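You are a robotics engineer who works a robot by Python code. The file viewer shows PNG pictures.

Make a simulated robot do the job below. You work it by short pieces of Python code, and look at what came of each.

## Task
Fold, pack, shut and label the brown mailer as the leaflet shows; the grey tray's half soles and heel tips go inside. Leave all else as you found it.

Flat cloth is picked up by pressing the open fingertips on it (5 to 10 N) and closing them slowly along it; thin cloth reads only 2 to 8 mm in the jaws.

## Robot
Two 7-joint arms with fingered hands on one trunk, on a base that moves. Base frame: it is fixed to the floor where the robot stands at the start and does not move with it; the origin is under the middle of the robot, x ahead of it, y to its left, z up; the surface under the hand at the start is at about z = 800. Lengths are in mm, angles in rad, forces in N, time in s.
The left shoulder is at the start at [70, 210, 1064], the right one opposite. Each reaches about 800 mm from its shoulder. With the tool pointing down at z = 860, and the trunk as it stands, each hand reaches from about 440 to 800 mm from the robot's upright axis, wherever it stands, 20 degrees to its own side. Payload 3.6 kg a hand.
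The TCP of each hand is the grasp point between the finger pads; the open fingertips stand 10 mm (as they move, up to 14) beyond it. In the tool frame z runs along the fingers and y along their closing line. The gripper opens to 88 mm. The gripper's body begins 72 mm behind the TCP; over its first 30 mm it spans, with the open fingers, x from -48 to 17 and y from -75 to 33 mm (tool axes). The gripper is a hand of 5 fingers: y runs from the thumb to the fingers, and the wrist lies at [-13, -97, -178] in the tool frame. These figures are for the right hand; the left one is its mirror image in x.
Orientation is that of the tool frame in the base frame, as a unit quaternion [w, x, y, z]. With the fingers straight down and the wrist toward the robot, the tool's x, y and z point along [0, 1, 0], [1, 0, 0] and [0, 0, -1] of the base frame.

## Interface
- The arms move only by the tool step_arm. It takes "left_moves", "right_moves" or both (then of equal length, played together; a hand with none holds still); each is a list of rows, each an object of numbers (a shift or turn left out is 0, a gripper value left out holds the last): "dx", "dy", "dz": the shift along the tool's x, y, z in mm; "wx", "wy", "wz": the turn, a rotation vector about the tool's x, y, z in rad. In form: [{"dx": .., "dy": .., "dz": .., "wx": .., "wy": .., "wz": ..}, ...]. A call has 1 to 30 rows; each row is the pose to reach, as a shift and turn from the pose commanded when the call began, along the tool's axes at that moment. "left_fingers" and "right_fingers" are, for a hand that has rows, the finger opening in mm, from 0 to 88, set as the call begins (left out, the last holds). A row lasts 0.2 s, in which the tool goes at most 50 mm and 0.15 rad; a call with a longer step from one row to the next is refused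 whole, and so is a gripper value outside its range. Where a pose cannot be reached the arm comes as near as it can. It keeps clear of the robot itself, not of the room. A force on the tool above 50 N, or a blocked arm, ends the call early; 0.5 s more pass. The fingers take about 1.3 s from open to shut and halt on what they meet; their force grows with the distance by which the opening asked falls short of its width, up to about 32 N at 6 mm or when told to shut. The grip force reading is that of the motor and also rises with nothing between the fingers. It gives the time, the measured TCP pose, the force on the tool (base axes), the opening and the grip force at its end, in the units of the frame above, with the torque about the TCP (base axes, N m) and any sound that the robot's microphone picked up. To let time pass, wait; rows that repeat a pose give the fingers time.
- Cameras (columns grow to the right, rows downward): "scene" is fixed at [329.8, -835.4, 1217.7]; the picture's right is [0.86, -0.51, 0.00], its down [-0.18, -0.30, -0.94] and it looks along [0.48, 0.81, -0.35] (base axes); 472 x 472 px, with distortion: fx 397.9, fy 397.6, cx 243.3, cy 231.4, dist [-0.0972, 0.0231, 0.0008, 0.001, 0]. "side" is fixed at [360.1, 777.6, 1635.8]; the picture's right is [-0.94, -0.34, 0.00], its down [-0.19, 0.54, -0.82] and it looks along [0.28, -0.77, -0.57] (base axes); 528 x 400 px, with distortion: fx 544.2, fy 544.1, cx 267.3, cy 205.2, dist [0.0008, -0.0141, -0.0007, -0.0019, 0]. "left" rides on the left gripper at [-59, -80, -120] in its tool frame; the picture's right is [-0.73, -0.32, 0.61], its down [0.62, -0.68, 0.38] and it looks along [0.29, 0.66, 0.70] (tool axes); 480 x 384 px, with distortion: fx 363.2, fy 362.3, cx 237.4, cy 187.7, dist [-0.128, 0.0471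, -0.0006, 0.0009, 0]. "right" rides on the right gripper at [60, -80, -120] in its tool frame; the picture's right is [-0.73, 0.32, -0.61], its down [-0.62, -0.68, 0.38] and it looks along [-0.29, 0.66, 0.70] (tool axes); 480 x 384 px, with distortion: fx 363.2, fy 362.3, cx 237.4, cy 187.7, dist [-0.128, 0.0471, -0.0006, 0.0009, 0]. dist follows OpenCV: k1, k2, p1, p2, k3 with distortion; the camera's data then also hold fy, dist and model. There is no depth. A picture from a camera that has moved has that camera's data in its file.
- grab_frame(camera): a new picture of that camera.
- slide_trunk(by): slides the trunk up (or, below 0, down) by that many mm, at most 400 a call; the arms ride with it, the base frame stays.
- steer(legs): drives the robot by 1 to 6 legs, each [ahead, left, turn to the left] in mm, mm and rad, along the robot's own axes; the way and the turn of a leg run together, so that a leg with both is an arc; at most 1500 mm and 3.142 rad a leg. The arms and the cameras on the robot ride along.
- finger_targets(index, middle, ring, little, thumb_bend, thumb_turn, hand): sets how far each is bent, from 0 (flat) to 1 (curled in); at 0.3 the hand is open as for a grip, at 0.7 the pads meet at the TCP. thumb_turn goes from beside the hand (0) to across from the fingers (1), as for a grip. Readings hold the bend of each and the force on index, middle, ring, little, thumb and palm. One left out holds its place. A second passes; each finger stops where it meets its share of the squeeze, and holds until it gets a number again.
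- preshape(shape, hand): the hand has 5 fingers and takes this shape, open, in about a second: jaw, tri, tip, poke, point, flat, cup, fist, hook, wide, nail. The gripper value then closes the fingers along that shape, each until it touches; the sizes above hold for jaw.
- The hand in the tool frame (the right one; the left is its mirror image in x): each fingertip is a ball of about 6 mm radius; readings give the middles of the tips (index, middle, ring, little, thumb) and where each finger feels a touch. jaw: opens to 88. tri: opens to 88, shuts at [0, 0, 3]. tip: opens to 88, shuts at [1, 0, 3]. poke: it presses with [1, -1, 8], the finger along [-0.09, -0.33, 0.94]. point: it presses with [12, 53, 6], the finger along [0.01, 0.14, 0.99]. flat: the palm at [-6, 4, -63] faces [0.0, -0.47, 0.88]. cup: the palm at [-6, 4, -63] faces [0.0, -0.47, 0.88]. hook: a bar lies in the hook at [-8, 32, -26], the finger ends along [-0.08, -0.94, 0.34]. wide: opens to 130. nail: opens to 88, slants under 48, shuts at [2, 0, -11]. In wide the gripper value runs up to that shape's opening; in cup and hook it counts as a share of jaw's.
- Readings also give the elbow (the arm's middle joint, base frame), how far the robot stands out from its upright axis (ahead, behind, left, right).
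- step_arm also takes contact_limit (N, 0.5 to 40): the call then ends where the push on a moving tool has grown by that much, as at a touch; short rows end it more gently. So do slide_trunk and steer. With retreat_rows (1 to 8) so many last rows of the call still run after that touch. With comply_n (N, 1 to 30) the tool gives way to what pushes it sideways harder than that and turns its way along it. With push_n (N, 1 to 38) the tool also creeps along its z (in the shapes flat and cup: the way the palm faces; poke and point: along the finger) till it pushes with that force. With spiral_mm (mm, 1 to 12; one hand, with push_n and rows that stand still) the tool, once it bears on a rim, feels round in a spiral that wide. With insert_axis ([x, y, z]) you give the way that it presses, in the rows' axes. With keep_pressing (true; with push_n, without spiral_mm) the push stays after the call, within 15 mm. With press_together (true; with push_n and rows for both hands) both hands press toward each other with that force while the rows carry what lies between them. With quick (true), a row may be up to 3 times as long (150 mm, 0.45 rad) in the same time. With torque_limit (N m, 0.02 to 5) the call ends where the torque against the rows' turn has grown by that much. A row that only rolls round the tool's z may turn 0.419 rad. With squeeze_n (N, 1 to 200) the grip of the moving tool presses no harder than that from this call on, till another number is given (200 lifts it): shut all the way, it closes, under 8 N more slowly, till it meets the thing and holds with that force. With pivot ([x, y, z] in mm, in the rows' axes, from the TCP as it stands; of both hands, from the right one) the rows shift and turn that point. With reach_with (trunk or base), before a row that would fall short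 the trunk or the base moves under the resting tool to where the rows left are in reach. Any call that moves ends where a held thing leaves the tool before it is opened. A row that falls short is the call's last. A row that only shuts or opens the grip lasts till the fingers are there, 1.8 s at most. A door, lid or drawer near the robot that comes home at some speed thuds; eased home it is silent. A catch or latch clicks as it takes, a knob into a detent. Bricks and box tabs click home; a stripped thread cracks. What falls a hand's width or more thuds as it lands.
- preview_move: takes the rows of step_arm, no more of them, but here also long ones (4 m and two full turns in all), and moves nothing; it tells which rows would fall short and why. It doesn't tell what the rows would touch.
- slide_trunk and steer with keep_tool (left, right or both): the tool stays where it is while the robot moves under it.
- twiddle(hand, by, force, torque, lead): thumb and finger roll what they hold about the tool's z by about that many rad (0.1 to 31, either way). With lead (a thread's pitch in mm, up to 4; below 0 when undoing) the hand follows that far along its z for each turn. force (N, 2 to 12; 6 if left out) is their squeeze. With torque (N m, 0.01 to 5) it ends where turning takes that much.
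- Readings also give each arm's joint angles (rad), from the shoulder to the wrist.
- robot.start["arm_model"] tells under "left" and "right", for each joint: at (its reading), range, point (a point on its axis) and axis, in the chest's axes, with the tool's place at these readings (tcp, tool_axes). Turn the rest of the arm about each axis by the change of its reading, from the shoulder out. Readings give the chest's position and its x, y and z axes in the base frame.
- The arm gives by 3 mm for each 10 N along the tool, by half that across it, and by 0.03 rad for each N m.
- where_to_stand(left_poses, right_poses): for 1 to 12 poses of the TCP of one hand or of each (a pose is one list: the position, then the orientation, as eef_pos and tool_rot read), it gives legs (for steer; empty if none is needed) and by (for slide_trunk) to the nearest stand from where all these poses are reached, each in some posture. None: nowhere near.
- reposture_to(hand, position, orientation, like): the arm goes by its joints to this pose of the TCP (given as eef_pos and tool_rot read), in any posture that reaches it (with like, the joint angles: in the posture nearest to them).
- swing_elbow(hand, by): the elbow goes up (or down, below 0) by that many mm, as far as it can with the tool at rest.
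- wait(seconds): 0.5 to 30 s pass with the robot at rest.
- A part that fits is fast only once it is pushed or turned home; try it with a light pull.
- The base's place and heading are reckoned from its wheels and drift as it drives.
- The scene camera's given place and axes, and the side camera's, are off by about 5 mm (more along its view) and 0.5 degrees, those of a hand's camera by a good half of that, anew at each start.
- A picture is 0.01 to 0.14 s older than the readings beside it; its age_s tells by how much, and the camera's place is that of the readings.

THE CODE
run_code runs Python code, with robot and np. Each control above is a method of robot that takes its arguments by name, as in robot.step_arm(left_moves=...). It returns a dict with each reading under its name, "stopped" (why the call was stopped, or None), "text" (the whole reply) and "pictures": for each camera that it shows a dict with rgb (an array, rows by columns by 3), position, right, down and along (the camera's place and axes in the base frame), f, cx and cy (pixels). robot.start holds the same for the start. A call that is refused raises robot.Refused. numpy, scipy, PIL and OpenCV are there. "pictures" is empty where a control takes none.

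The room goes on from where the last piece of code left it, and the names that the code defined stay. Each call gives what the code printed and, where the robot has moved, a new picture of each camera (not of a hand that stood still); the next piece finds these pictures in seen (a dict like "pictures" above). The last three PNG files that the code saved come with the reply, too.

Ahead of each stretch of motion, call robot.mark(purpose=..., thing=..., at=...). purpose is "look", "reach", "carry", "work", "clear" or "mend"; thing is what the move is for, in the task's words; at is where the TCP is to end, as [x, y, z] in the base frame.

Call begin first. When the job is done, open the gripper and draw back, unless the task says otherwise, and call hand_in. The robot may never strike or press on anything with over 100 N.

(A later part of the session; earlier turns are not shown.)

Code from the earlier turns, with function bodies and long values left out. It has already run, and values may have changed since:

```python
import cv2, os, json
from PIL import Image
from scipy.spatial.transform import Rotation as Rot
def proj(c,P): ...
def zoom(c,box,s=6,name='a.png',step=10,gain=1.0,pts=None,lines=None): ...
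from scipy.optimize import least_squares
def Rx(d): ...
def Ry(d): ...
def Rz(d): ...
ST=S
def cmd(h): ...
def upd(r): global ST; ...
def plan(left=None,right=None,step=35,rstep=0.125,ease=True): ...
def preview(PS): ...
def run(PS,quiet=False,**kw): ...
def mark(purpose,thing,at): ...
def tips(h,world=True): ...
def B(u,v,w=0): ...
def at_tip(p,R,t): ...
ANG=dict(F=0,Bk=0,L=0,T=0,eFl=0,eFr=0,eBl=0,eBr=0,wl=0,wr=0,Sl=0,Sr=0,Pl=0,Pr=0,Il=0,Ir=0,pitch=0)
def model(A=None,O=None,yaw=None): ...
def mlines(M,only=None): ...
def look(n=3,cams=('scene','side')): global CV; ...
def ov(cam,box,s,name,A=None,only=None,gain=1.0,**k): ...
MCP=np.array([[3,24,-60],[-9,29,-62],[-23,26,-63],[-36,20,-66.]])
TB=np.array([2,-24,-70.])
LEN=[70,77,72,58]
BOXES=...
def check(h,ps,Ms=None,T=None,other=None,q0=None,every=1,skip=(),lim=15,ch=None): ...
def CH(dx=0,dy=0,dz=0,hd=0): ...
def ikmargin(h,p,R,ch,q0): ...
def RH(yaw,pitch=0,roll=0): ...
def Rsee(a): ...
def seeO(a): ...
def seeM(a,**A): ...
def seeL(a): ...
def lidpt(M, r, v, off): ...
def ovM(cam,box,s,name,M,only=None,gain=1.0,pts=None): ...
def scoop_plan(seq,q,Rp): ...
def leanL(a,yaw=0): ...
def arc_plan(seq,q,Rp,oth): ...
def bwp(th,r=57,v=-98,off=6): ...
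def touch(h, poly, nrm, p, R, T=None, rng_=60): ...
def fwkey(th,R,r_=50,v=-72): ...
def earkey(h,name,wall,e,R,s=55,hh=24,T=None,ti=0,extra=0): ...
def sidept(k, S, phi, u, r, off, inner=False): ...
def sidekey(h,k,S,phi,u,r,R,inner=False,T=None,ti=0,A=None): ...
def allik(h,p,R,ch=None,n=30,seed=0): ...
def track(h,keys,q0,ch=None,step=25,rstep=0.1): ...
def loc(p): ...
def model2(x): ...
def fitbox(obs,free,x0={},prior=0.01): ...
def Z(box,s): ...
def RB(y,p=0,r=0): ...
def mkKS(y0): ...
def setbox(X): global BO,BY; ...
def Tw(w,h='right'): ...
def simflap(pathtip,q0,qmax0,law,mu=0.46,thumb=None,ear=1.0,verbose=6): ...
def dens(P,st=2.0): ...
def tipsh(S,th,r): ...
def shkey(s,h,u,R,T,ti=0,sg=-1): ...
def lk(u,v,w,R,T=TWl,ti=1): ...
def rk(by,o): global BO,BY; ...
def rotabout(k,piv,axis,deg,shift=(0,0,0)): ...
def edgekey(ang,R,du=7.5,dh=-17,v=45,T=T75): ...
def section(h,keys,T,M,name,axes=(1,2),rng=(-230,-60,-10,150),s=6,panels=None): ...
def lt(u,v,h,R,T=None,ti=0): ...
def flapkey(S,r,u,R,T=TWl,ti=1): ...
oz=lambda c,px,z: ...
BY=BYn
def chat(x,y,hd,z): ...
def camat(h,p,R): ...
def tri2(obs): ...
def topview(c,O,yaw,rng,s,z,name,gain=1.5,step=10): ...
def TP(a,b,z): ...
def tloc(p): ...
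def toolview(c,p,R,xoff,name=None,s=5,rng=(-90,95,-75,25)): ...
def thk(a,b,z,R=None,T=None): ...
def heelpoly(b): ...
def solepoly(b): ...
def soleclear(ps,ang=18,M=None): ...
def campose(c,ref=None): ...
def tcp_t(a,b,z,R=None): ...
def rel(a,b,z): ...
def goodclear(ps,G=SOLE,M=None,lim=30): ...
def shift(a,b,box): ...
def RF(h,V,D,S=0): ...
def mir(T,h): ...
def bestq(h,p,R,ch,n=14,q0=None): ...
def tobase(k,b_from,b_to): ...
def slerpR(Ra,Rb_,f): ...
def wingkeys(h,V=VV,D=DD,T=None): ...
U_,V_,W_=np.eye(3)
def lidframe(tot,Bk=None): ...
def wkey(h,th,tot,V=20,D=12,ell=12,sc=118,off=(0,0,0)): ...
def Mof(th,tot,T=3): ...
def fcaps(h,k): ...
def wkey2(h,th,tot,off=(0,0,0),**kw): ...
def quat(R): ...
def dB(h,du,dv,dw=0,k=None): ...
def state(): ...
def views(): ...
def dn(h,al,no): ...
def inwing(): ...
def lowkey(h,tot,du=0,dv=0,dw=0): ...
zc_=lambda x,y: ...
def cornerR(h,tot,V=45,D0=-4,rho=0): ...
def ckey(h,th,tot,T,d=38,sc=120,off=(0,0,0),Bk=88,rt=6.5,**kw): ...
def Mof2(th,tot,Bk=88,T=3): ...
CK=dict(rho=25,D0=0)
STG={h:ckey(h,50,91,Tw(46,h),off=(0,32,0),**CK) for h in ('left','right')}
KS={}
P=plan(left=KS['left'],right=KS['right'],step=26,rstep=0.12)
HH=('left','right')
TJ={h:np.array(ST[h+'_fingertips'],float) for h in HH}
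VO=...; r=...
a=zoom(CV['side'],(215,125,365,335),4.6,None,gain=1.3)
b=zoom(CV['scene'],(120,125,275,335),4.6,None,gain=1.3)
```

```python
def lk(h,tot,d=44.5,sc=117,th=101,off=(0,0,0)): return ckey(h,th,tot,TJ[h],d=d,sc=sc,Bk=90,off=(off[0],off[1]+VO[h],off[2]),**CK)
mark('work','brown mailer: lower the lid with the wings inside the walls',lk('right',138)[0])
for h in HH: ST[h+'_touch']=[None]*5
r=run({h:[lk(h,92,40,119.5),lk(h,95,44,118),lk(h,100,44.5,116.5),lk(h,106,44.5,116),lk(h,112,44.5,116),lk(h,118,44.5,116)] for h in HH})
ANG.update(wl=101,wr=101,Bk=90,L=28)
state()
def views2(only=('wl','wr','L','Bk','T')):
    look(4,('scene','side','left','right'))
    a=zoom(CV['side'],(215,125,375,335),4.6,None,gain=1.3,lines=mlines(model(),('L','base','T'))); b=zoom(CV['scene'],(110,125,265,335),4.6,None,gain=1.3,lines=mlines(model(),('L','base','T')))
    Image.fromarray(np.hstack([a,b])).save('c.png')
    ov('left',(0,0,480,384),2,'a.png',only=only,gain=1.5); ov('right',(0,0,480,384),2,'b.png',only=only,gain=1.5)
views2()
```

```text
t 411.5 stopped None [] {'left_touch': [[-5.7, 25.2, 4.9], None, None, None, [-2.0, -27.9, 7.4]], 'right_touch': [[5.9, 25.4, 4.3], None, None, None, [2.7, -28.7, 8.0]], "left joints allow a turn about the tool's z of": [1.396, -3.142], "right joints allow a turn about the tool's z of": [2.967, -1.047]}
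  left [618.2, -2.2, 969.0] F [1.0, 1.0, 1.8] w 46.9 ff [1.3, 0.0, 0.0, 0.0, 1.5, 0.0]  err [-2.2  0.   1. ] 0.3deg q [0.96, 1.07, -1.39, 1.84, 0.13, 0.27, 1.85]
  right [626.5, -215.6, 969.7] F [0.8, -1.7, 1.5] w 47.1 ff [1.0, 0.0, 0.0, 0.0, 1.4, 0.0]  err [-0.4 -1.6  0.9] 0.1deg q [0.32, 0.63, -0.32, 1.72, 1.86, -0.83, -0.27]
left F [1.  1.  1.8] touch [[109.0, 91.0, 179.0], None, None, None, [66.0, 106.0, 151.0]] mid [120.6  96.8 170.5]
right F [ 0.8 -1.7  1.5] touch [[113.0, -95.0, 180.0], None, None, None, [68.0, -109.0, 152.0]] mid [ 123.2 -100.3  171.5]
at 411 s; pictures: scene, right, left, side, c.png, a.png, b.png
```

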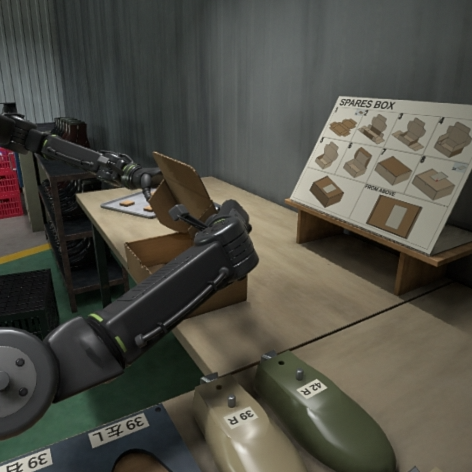

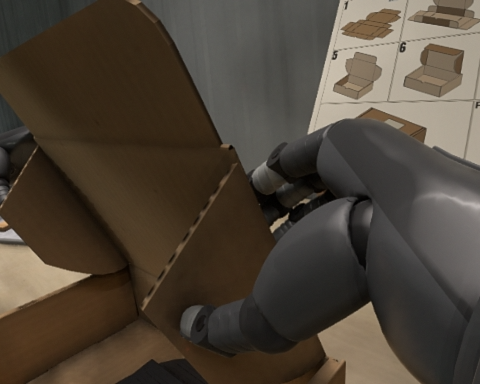

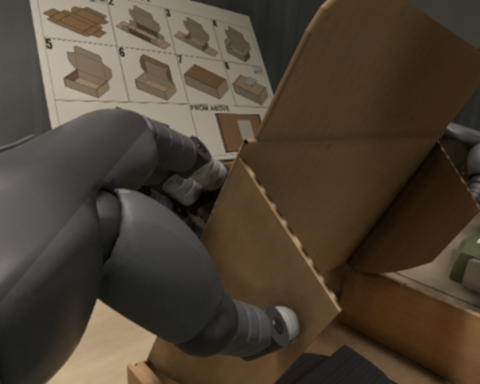

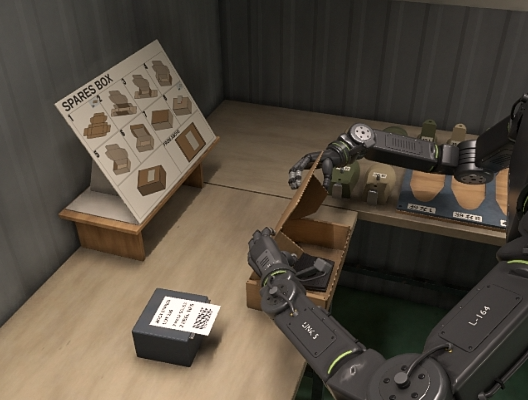

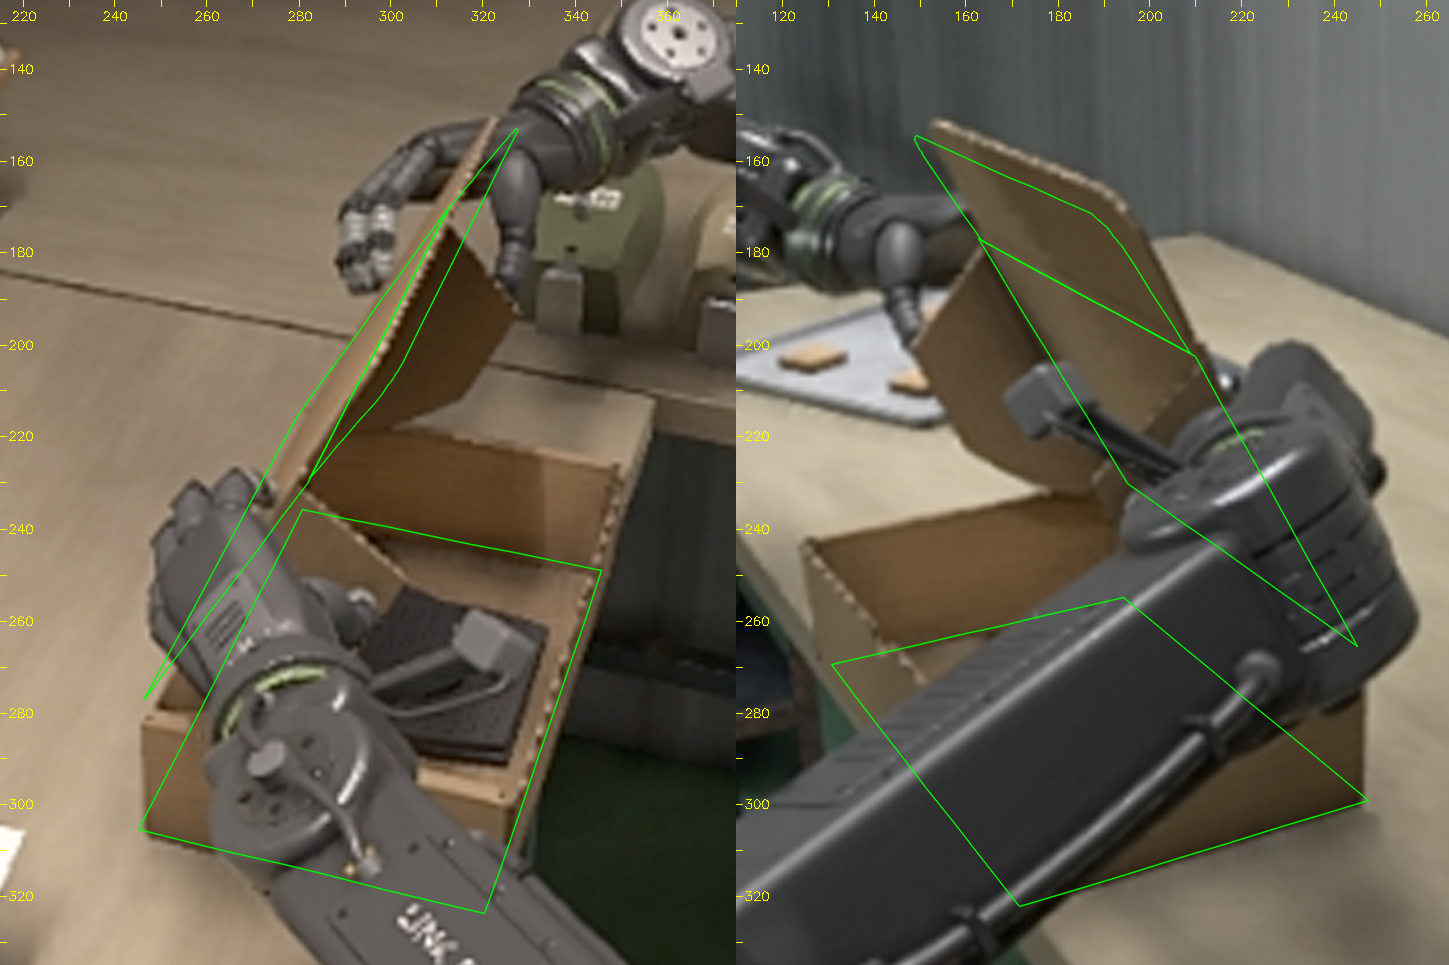

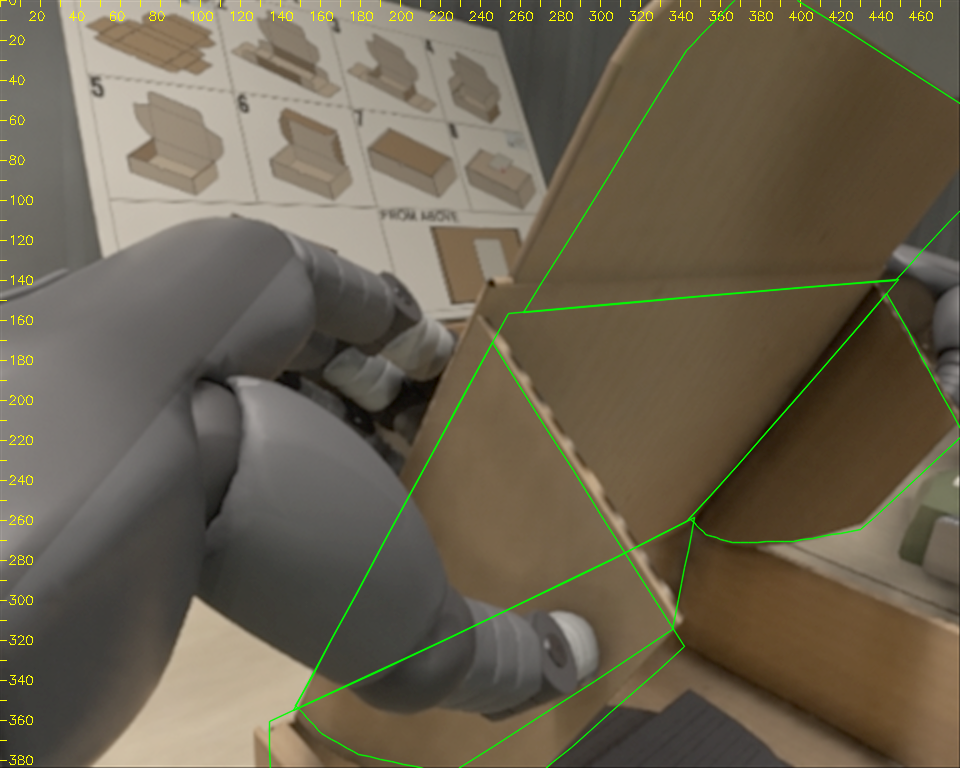

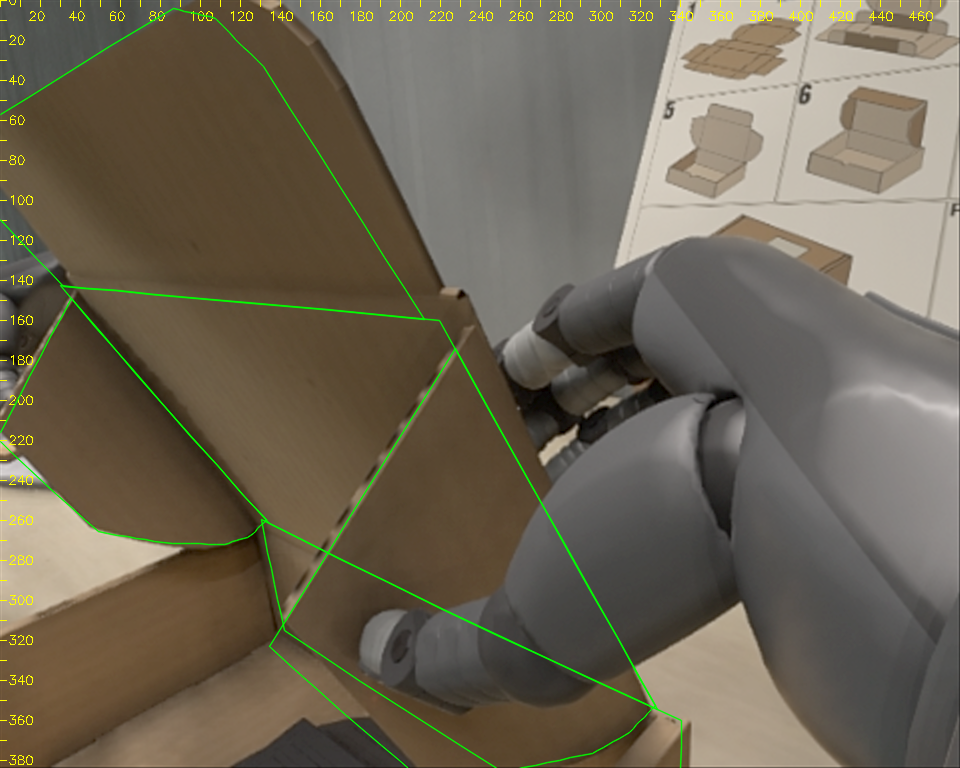

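```python
import linecache
look(3,('scene','side','left','right'))
ims=[cv2.resize(CV[k]['rgb'],None,fx=2,fy=2,interpolation=cv2.INTER_CUBIC) for k in ('scene','side')]
Image.fromarray(ims[0]).save('a.png'); Image.fromarray(ims[1]).save('b.png')
Image.fromarray(np.hstack([cv2.resize(CV[k]['rgb'],None,fx=1.6,fy=1.6,interpolation=cv2.INTER_CUBIC) for k in ('left','right')])).save('c.png')
```

```text
at 411 s; pictures: a.png, b.png, c.png
```

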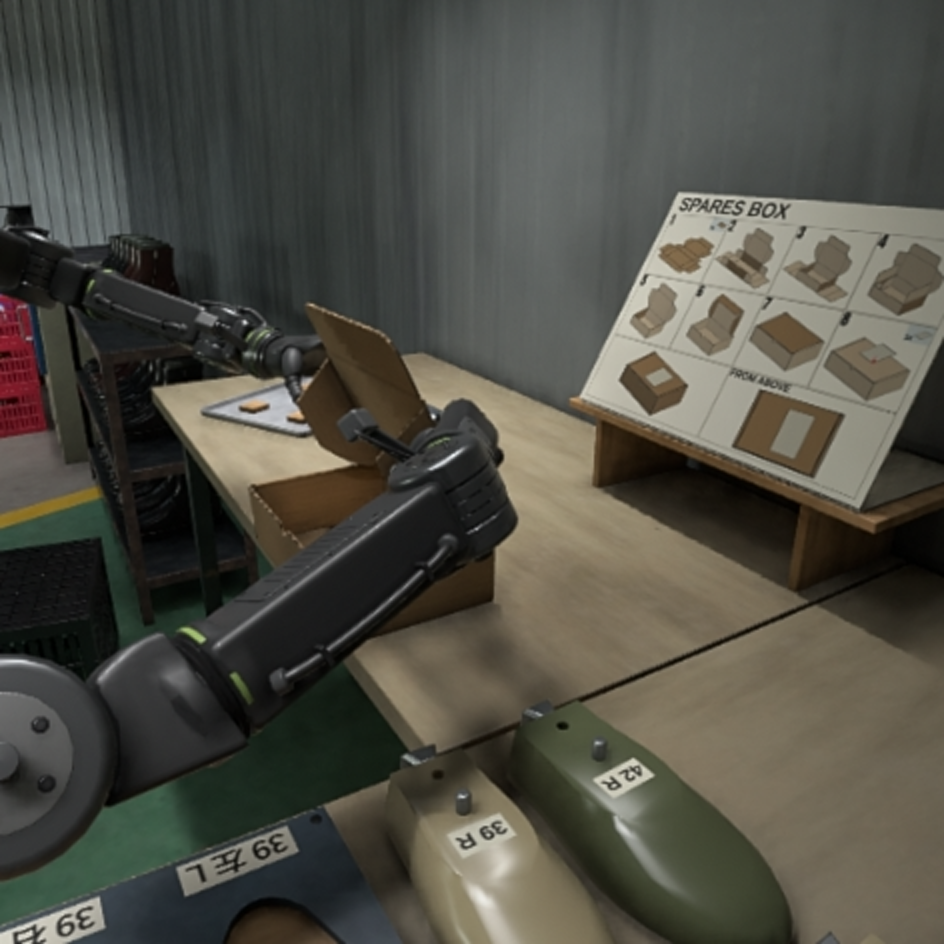

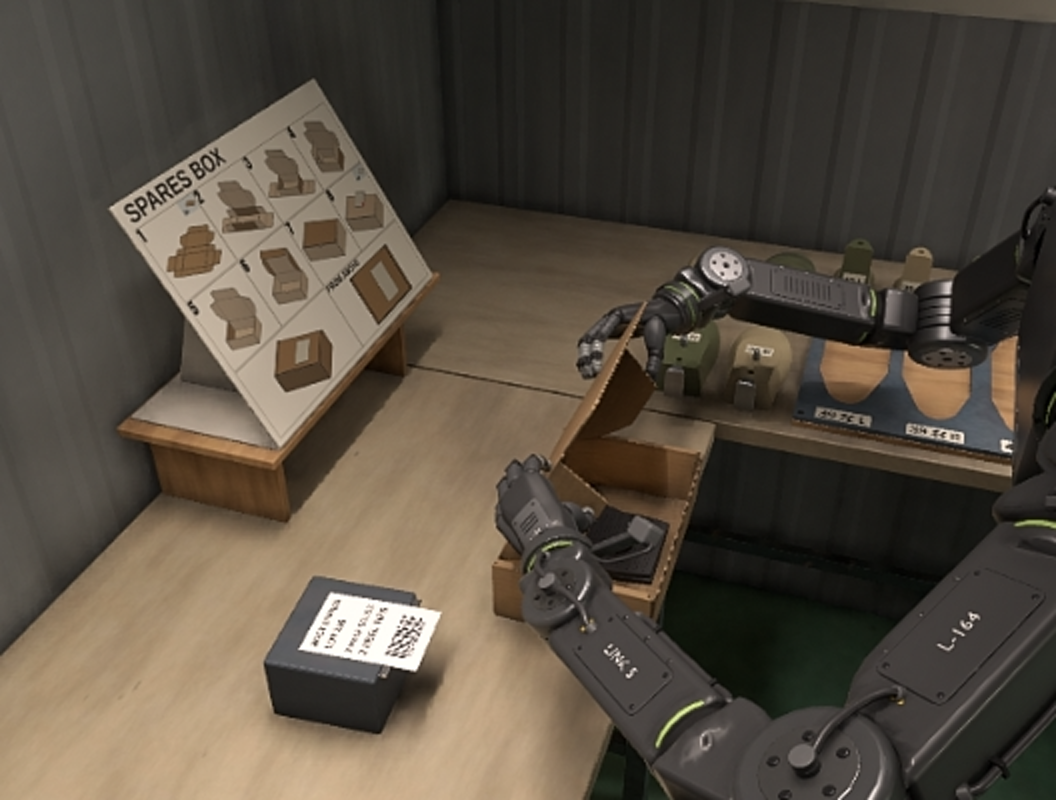

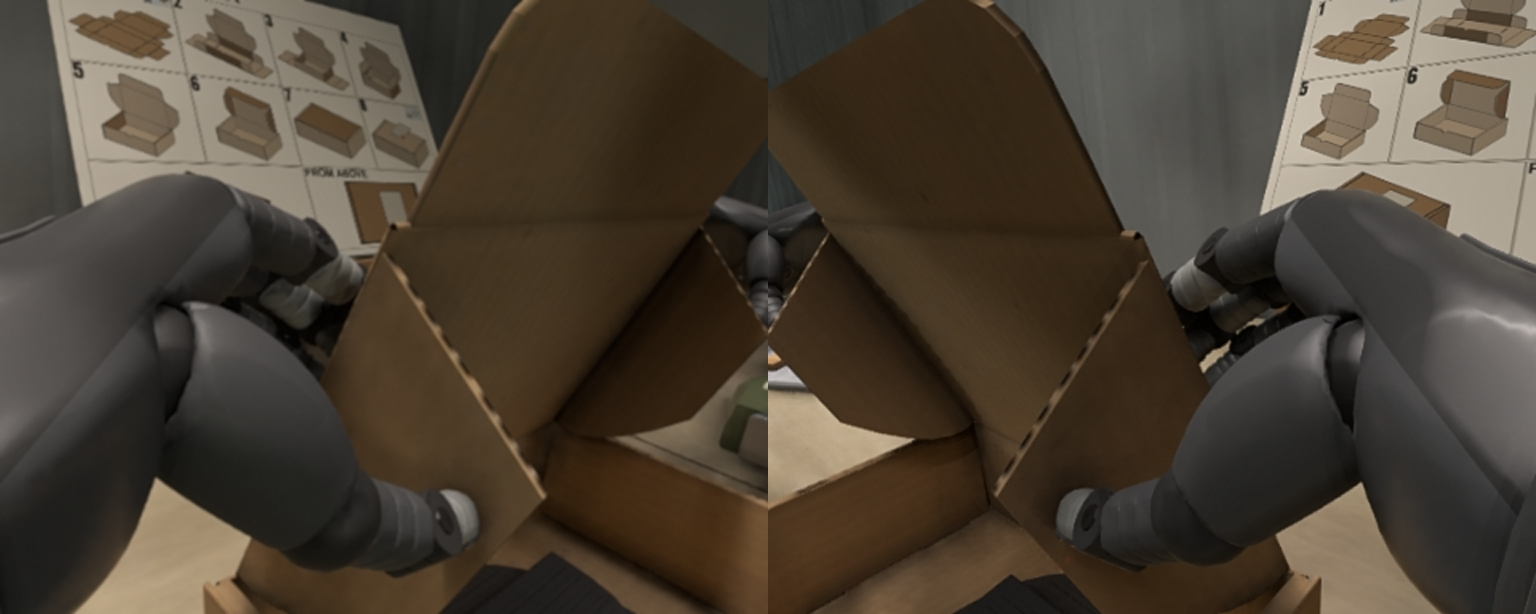

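```python
M=model()
for k in ('L','T','wl','wr','Bk','F','Il','Sl','Pl'):
    if k in M: print(k, np.round([loc(p) for p in M[k]],1).tolist())
print(BOXES)
```

```text
L [[163.5, 115.0, 70.5], [88.9, 115.0, 210.9], [88.9, -115.0, 210.9], [163.5, -115.0, 70.5]]
T [[88.9, 111.0, 210.9], [62.1, 111.0, 255.5], [57.4, 107.0, 263.2], [55.4, 98.0, 266.6], [55.4, -98.0, 266.6], [57.4, -107.0, 263.2], [62.1, -111.0, 255.5], [88.9, -111.0, 210.9]]
wl [[162.1, 115.0, 73.1], [150.8, 112.7, 69.4], [134.8, 110.2, 72.2], [104.3, 106.4, 87.7], [76.8, 103.4, 106.0], [49.1, 103.4, 158.1], [92.1, 115.0, 204.7]]
wr [[162.1, -115.0, 73.1], [150.8, -112.7, 69.4], [134.8, -110.2, 72.2], [104.3, -106.4, 87.7], [76.8, -103.4, 106.0], [49.1, -103.4, 158.1], [92.1, -115.0, 204.7]]
Bk [[163.5, 123.5, 0.0], [163.5, 123.5, 70.5], [163.5, -123.5, 70.5], [163.5, -123.5, 0.0]]
F [[0.0, 123.5, 0.0], [-2.7, 123.5, 69.9], [-2.7, -123.5, 69.9], [-0.0, -123.5, 0.0]]
Il [[3.0, 118.5, 69.5], [5.6, 118.5, -0.5], [158.0, 118.5, -0.5], [160.5, 118.5, 69.5]]
Sl [[1.0, 125.5, 0.0], [1.0, 125.5, 69.5], [162.5, 125.5, 69.5], [162.5, 125.5, 0.0]]
{'table': ((533, -398, 770), (1130, 830, 800)), 'table2': ((-300, -1100, 760), (1130, -403, 800)), 'lasts': ((475, -800, 800), (655, -447, 852)), 'printer': ((725, 82, 801), (850, 212, 880)), 'label': ((690, 100, 868), (760, 190, 884)), 'shelf': ((948, -460, 905), (1130, 0, 921)), 'leaflet': ((965, -445, 921), (1130, -15, 1200)), 'pins': ((500, -510, 800), (630, -485, 870)), 'templ': ((-100, -760, 800), (478, -412, 816))}
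at 411 s; pictures: none, as the robot has not moved
```

```python
tots=[119.5,122.5,126,129.5,133,136.5,139.5,141.5,142.5]
PS={h:[lk(h,t,44.5,116) for t in tots] for h in ('left','right')}
preview(PS)
for h in ('left','right'):
    print(h, [np.round(np.linalg.norm(a[0]-b[0]),1) for a,b in zip([cmd(h)]+PS[h][:-1],PS[h])])
    check(h,PS[h],[Mof2(101,t-2,90) for t in tots],TJ[h],every=4,lim=6)
    p,R=PS[h][-1]; print(loc(p), (Rz(-BY)@R).round(2))
print(MCP,TB,LEN)
```

```text
9 rows; every row is in reach
left fingertips at the last pose, as now bent (base frame): [[600.0, -16.0, 955.0], [611.0, -10.0, 947.0], [622.0, -1.0, 943.0], [631.0, 13.0, 943.0], [569.0, 3.0, 906.0]]
right fingertips at the last pose, as now bent (base frame): [[607.0, -201.0, 955.0], [617.0, -207.0, 948.0], [629.0, -215.0, 944.0], [638.0, -228.0, 944.0], [576.0, -222.0, 908.0]]
left [np.float64(3.1), np.float64(6.2), np.float64(7.2), np.float64(7.2), np.float64(7.2), np.float64(7.2), np.float64(6.2), np.float64(4.1), np.float64(2.1)]
0 [618.  -2. 966.] ik 0/0 m0.69 j4 [(-3.4, 'L', 'f0_5'), (-0.7, 'wl', 'f4_5')]
4 [598.  -3. 947.] ik 0/0 m0.68 j4 [(-3.4, 'L', 'f0_5'), (-0.7, 'wl', 'f4_5')]
8 [587.  -3. 930.] ik 0/0 m0.71 j4 [(-3.3, 'L', 'f0_5'), (-0.7, 'wl', 'f4_5')]
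[ 60.6 105.2 127.4] [[ 0.8  0.6  0.2]
 [ 0.4 -0.3 -0.9]
 [-0.5  0.8 -0.5]]
right [np.float64(3.1), np.float64(6.1), np.float64(7.2), np.float64(7.2), np.float64(7.2), np.float64(7.2), np.float64(6.1), np.float64(4.1), np.float64(2.0)]
0 [ 624. -214.  967.] ik 0/0 m0.59 j6 [(-1.0, 'L', 'f0_5'), (1.8, 'wr', 'f4_5')]
4 [ 605. -215.  948.] ik 0/0 m0.57 j6 [(-1.0, 'L', 'f0_5'), (1.8, 'wr', 'f4_5')]
8 [ 594. -215.  932.] ik 0/0 m0.50 j6 [(-0.9, 'L', 'f0_5'), (1.7, 'wr', 'f4_5')]
[  61.5 -106.7  128.7] [[-0.8  0.6  0.2]
 [ 0.4  0.3  0.9]
 [ 0.5  0.8 -0.5]]
[[  3.  24. -60.]
 [ -9.  29. -62.]
 [-23.  26. -63.]
 [-36.  20. -66.]] [  2. -24. -70.] [70, 77, 72, 58]
at 411 s; pictures: scene, side
```

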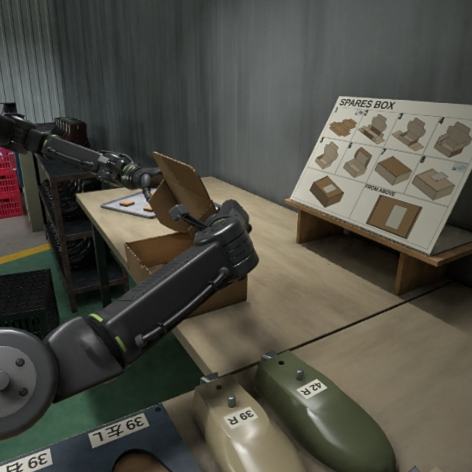

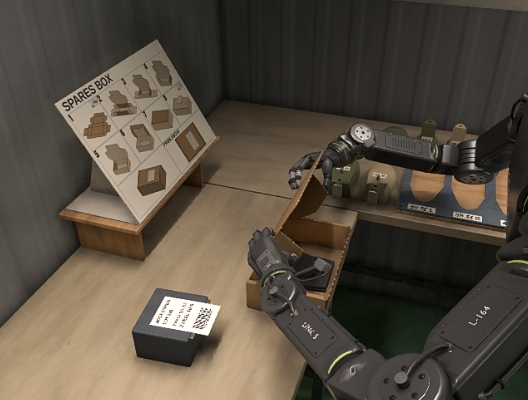

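```python
mark('work','lid and its side wings of the brown mailer',PS['left'][-1][0])
for h in ('left','right'): ST[h+'_touch']=[None]*5
r=run(PS); state()
ANG['L']=50; views2()
```

```text
t 413.9 stopped None [] {'left_touch': [[-5.0, 23.7, 4.8], None, None, None, [-1.8, -28.7, 8.4]], 'right_touch': [[6.5, 25.1, 5.4], None, None, None, [1.4, -28.9, 7.9]], "left joints allow a turn about the tool's z of": [4.887, -4.014], "right joints allow a turn about the tool's z of": [0.524, -1.222]}
  left [585.4, -2.6, 931.0] F [0.0, 1.9, 1.2] w 45.5 ff [1.8, 0.0, 0.1, 0.0, 1.6, 0.0]  err [-2.1  0.4  0.6] 0.3deg q [0.41, 0.98, -0.93, 1.82, 0.14, 0.44, 1.23]
  right [592.1, -216.3, 932.4] F [0.8, -1.7, 2.2] w 45.5 ff [1.6, 0.0, 0.0, 0.0, 1.7, 0.0]  err [-1.5 -1.5  0.7] 0.3deg q [0.08, 0.45, -0.12, 1.72, 2.01, -0.92, -0.96]
left F [0.  1.9 1.2] touch [[69.0, 93.0, 146.0], None, None, None, [42.0, 106.0, 103.0]] mid [ 83.3  97.2 144.2]
right F [ 0.8 -1.7  2.2] touch [[70.0, -93.0, 149.0], None, None, None, [43.0, -109.0, 104.0]] mid [  84.2 -100.1  145.6]
at 414 s; pictures: scene, right, left, side, c.png, a.png, b.png
```

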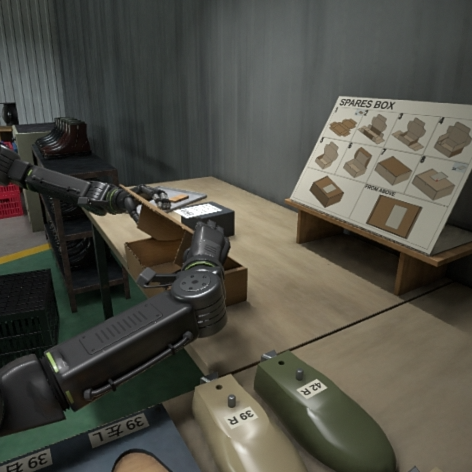

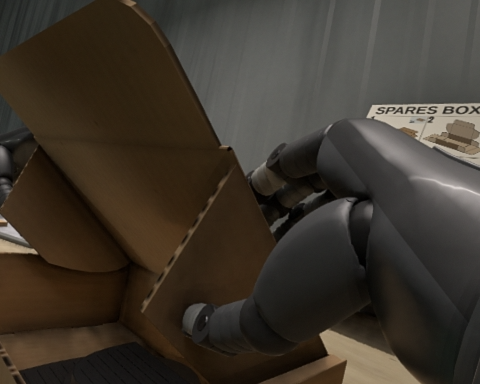

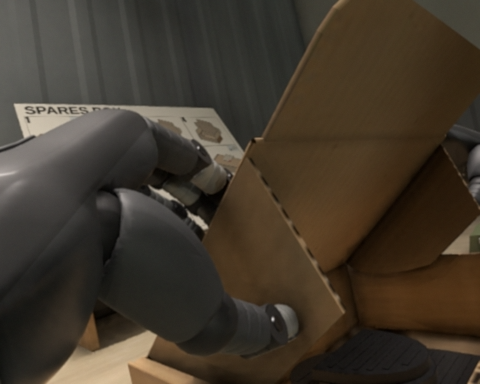

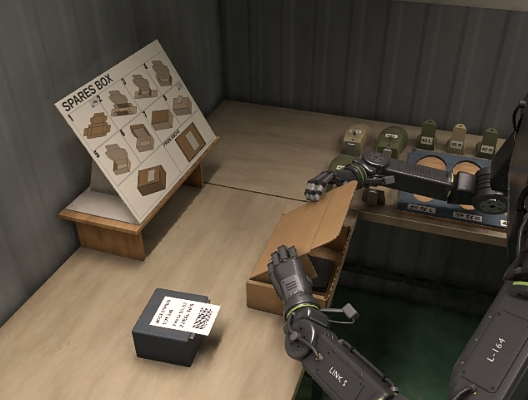

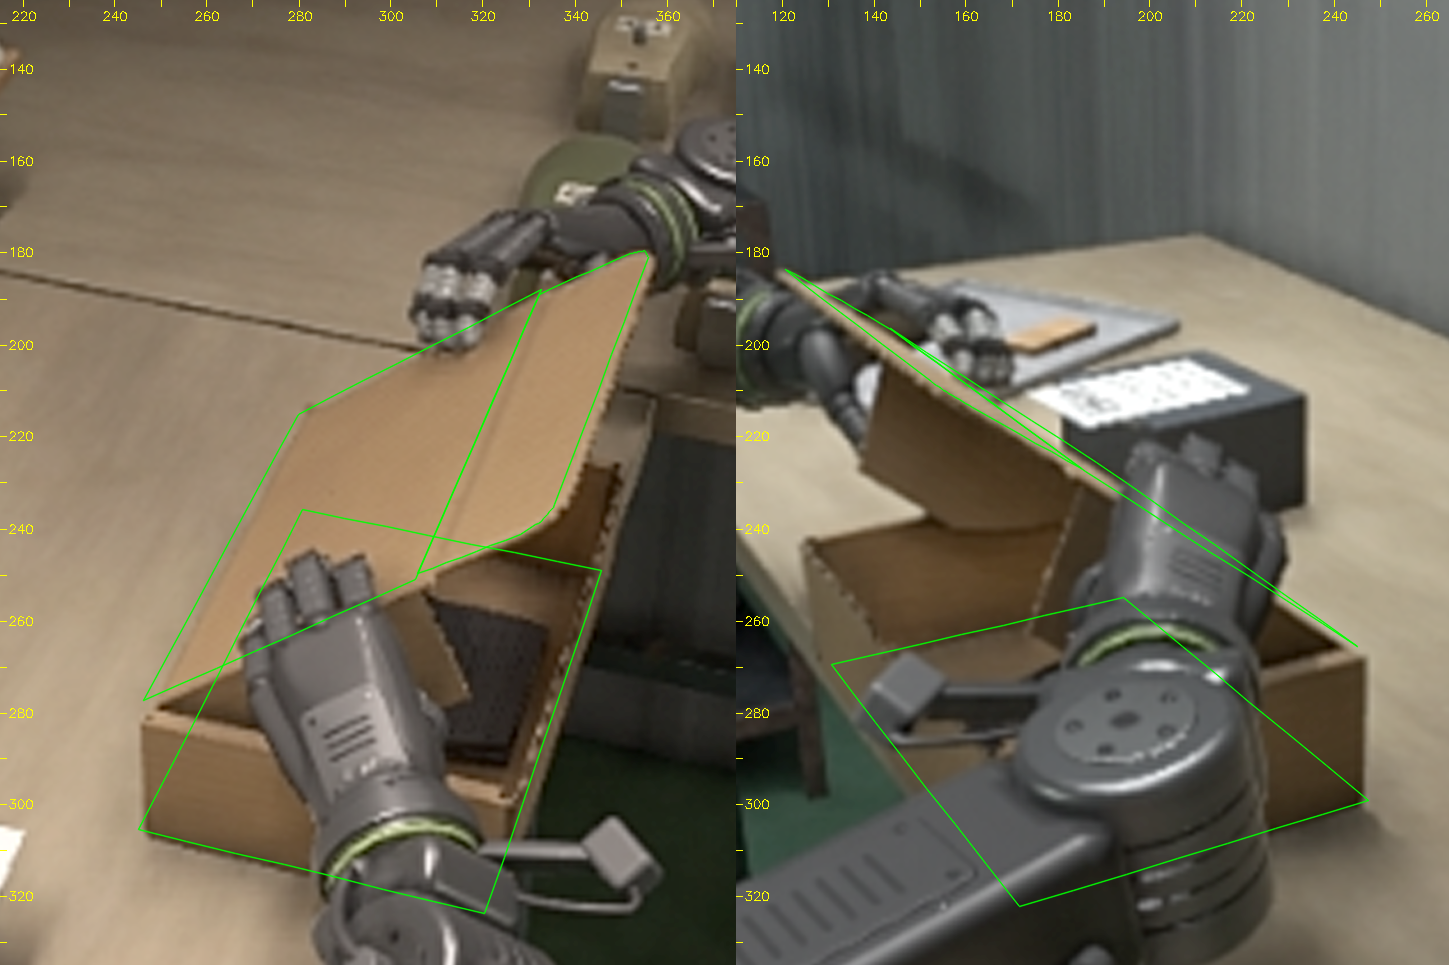

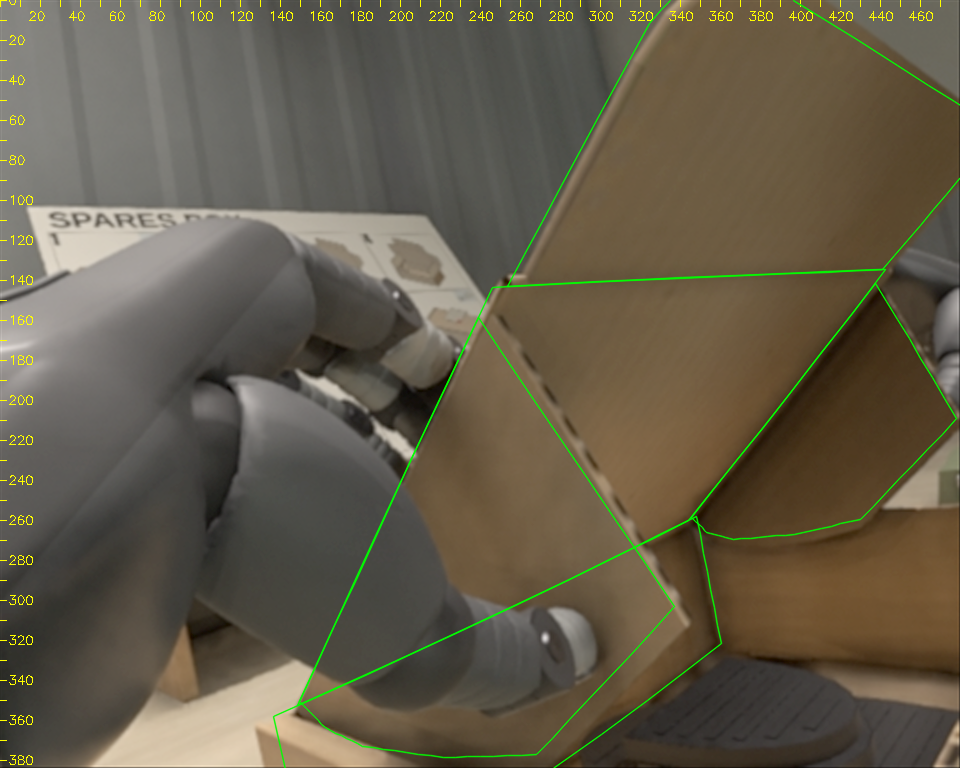

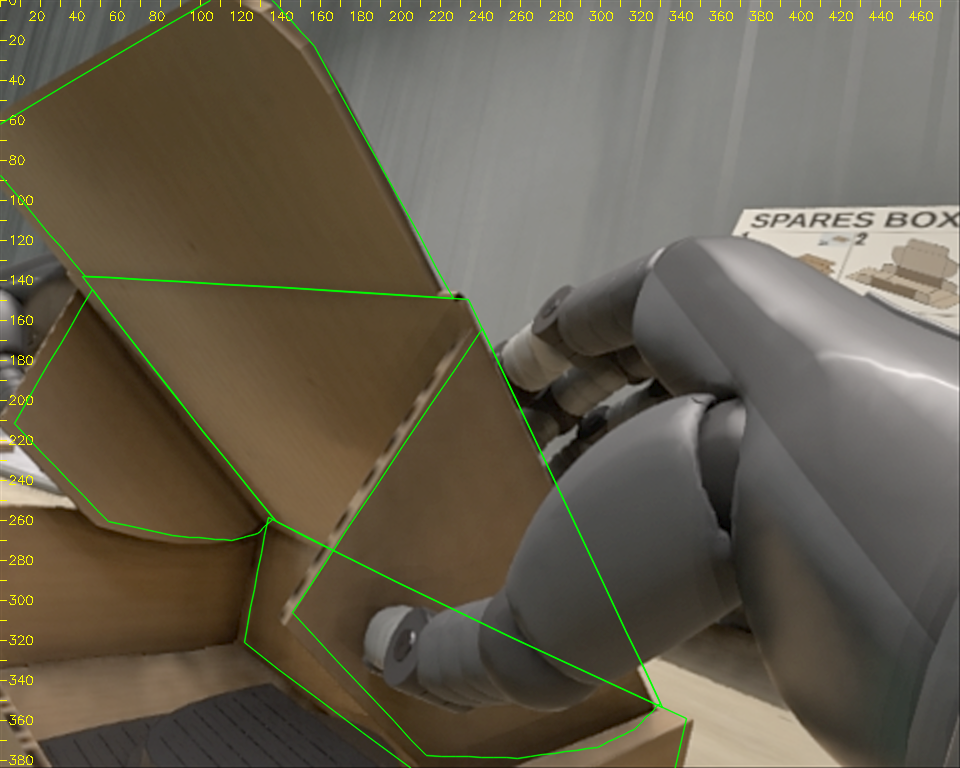

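```python
a=zoom(CV['left'],(230,120,400,384),3.6,None,gain=1.8); b=zoom(CV['right'],(100,120,270,384),3.6,None,gain=1.8)
Image.fromarray(np.hstack([a,b])).save('a.png')
a=zoom(CV['left'],(390,110,480,290),5,None,gain=2); b=zoom(CV['right'],(0,110,90,290),5,None,gain=2)
Image.fromarray(np.hstack([a,b])).save('b.png')
print(np.round(ST['left_fingertips'],1))
```

```text
[[ -4.8  29.3   4.2]
 [  8.9  29.2   4.1]
 [ 23.4  29.3   0.4]
 [ 36.   31.   -9.3]
 [  0.6 -29.    2.6]]
at 414 s; pictures: a.png, b.png
```

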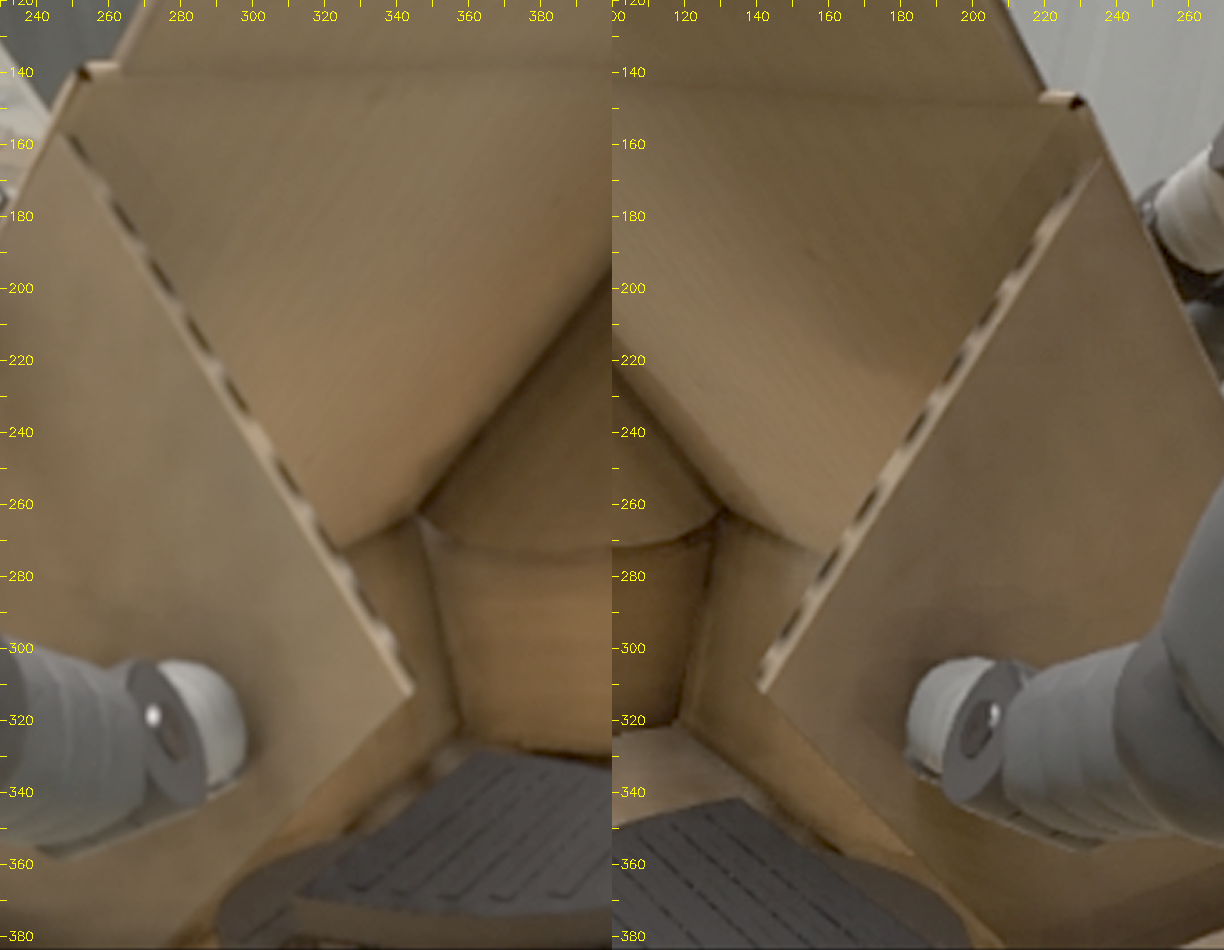

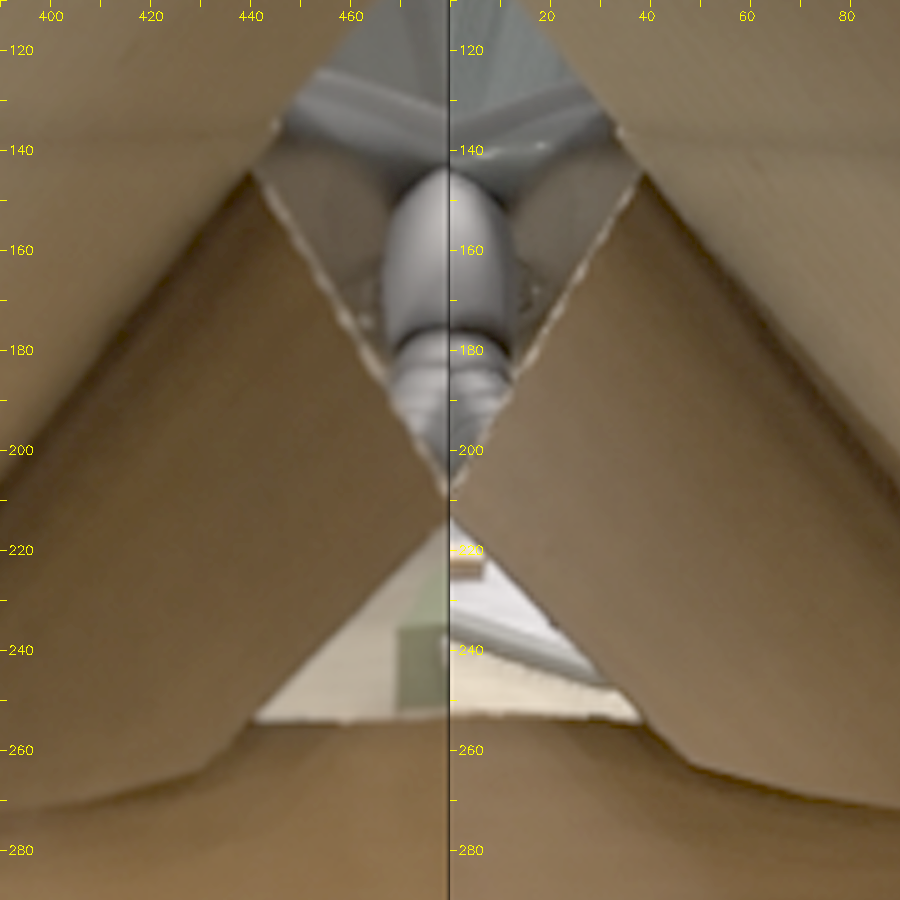

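```python
def lidc(p,tot):
    oL,dL,nL=lidframe(tot,90); q=loc(p)-oL; return np.array([q@dL,q[1],q@nL])
def Lp(s,v,n,tot):
    oL,dL,nL=lidframe(tot,90); return B(*(oL+s*dL+v*V_+n*nL))
def tri3(obs,x0):
    f=lambda P:np.concatenate([proj(c,P[None])[0]-px for c,px in obs]); s=least_squares(f,x0); return s.x,s.fun
for nm,a,b in (('wl corner',(344.5,312),(-1,211)),('wr corner',(481,211),(141,311.5)),('L l',(253,140),(35,137)),('L r',(445,136),(229,148)),('wl root',(249,158),(39,144)),('wr root',(440,144),(233,165))):
    P,e=tri3([(CV['left'],np.array(a)),(CV['right'],np.array(b))],B(50,0,120)); print(nm,loc(P).round(1),lidc(P,140).round(1),e.round(1))
for h in ('left','right'): print(h,[lidc(p,140).round(1).tolist() for p in tips(h)])
```

```text
wl corner [ 19.5 107.1 107.4] [134.  107.1  64.3] [-0.2 -0.3 -0.4  0.6]
wr corner [  22.9 -103.5  106.9] [ 131.1 -103.5   62.5] [ 0.2  0.3  0.1 -0.1]
L l [ 37.  115.8 172.6] [162.6 115.8   3.1] [ 0.   0.2  0.  -0.5]
L r [  39.7 -114.3  172.5] [ 160.4 -114.3    1.5] [-0.1 -1.8 -0.   0.8]
wl root [ 41.4 115.2 167. ] [155.6 115.2   4.5] [-0.  -0.1 -0.   0.2]
wr root [  44.8 -113.2  166.9] [ 152.9 -113.2    2.5] [-0.2 -1.6 -0.1  0.8]
left [[121.1, 91.5, -2.7], [108.8, 97.2, -4.9], [97.5, 106.3, -8.3], [90.5, 119.3, -14.4], [114.5, 112.1, 51.7]]
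right [[121.3, -94.3, -4.1], [109.0, -100.1, -6.5], [97.4, -107.8, -11.6], [90.9, -122.6, -17.4], [115.2, -115.2, 48.9]]
at 414 s; pictures: none, as the robot has not moved
```

```python
obs=[('left','wl',5,(344.5,312)),('right','wl',5,(-1,211)),('left','wr',5,(481,211)),('right','wr',5,(141,311.5)),('left','L',1,(253,140)),('right','L',1,(35,137)),('left','L',2,(445,136)),('right','L',2,(229,148)),('left','L',3,(346,263)),('right','L',0,(130,262)),('side','Bk',0,(246.5,306.5)),('scene','Bk',3,(247,300.5))]
X=fitbox(obs,['x','y','yaw','L','wl','wr'],prior=0.05); setbox(X); tot0=90+ANG['L']; print(tot0)
for h in ('left','right'): print(h,[lidc(p,tot0).round(1).tolist() for p in tips(h)])
print(lidc(B(*(0,0,0)),tot0))
for w in (46,66,80,88): print(w,Tw(w,'left').round(1).tolist())
```

```text
{'x': 526.3, 'y': -109.5, 'yaw': 2.1, 'L': 50.3, 'wl': 97.8, 'wr': 99.3}
[[-0.3, -0.3], [-0.1, 0.1], [0.3, -0.4], [0.4, -0.5], [0.4, 0.5], [-0.2, 0.0], [0.1, -0.5], [-0.3, 0.6], [-0.7, -0.8], [1.1, -0.7], [0.6, -0.7], [-1.4, -2.4]]
140.30418842283495
left [[117.8, 90.3, -6.1], [105.5, 95.9, -8.3], [94.0, 104.9, -11.7], [86.9, 117.8, -17.8], [111.3, 111.3, 48.2]]
right [[119.8, -95.4, -6.0], [107.6, -101.4, -8.3], [96.0, -109.2, -13.3], [89.6, -124.1, -18.9], [114.1, -116.0, 47.2]]
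[ 80.8   0.  158.7]
46 [[-5.0, 29.0, 2.8], [9.0, 29.0, 2.8], [23.0, 29.0, -0.3], [36.0, 31.0, -10.0], [-0.0, -29.5, 2.7]]
66 [[-5.0, 38.7, 2.5], [9.0, 39.0, 2.9], [23.0, 39.0, -0.3], [36.0, 39.7, -12.0], [-0.0, -39.3, 2.1]]
80 [[-5.0, 45.2, 2.2], [9.0, 46.0, 3.0], [23.0, 46.0, -0.1], [36.0, 45.0, -14.5], [-0.0, -46.1, 1.4]]
88 [[-5.0, 49.0, 2.0], [9.0, 50.0, 3.0], [23.0, 50.0, 0.0], [36.0, 48.0, -16.0], [-0.0, -50.0, 1.0]]
at 414 s; pictures: none, as the robot has not moved
```

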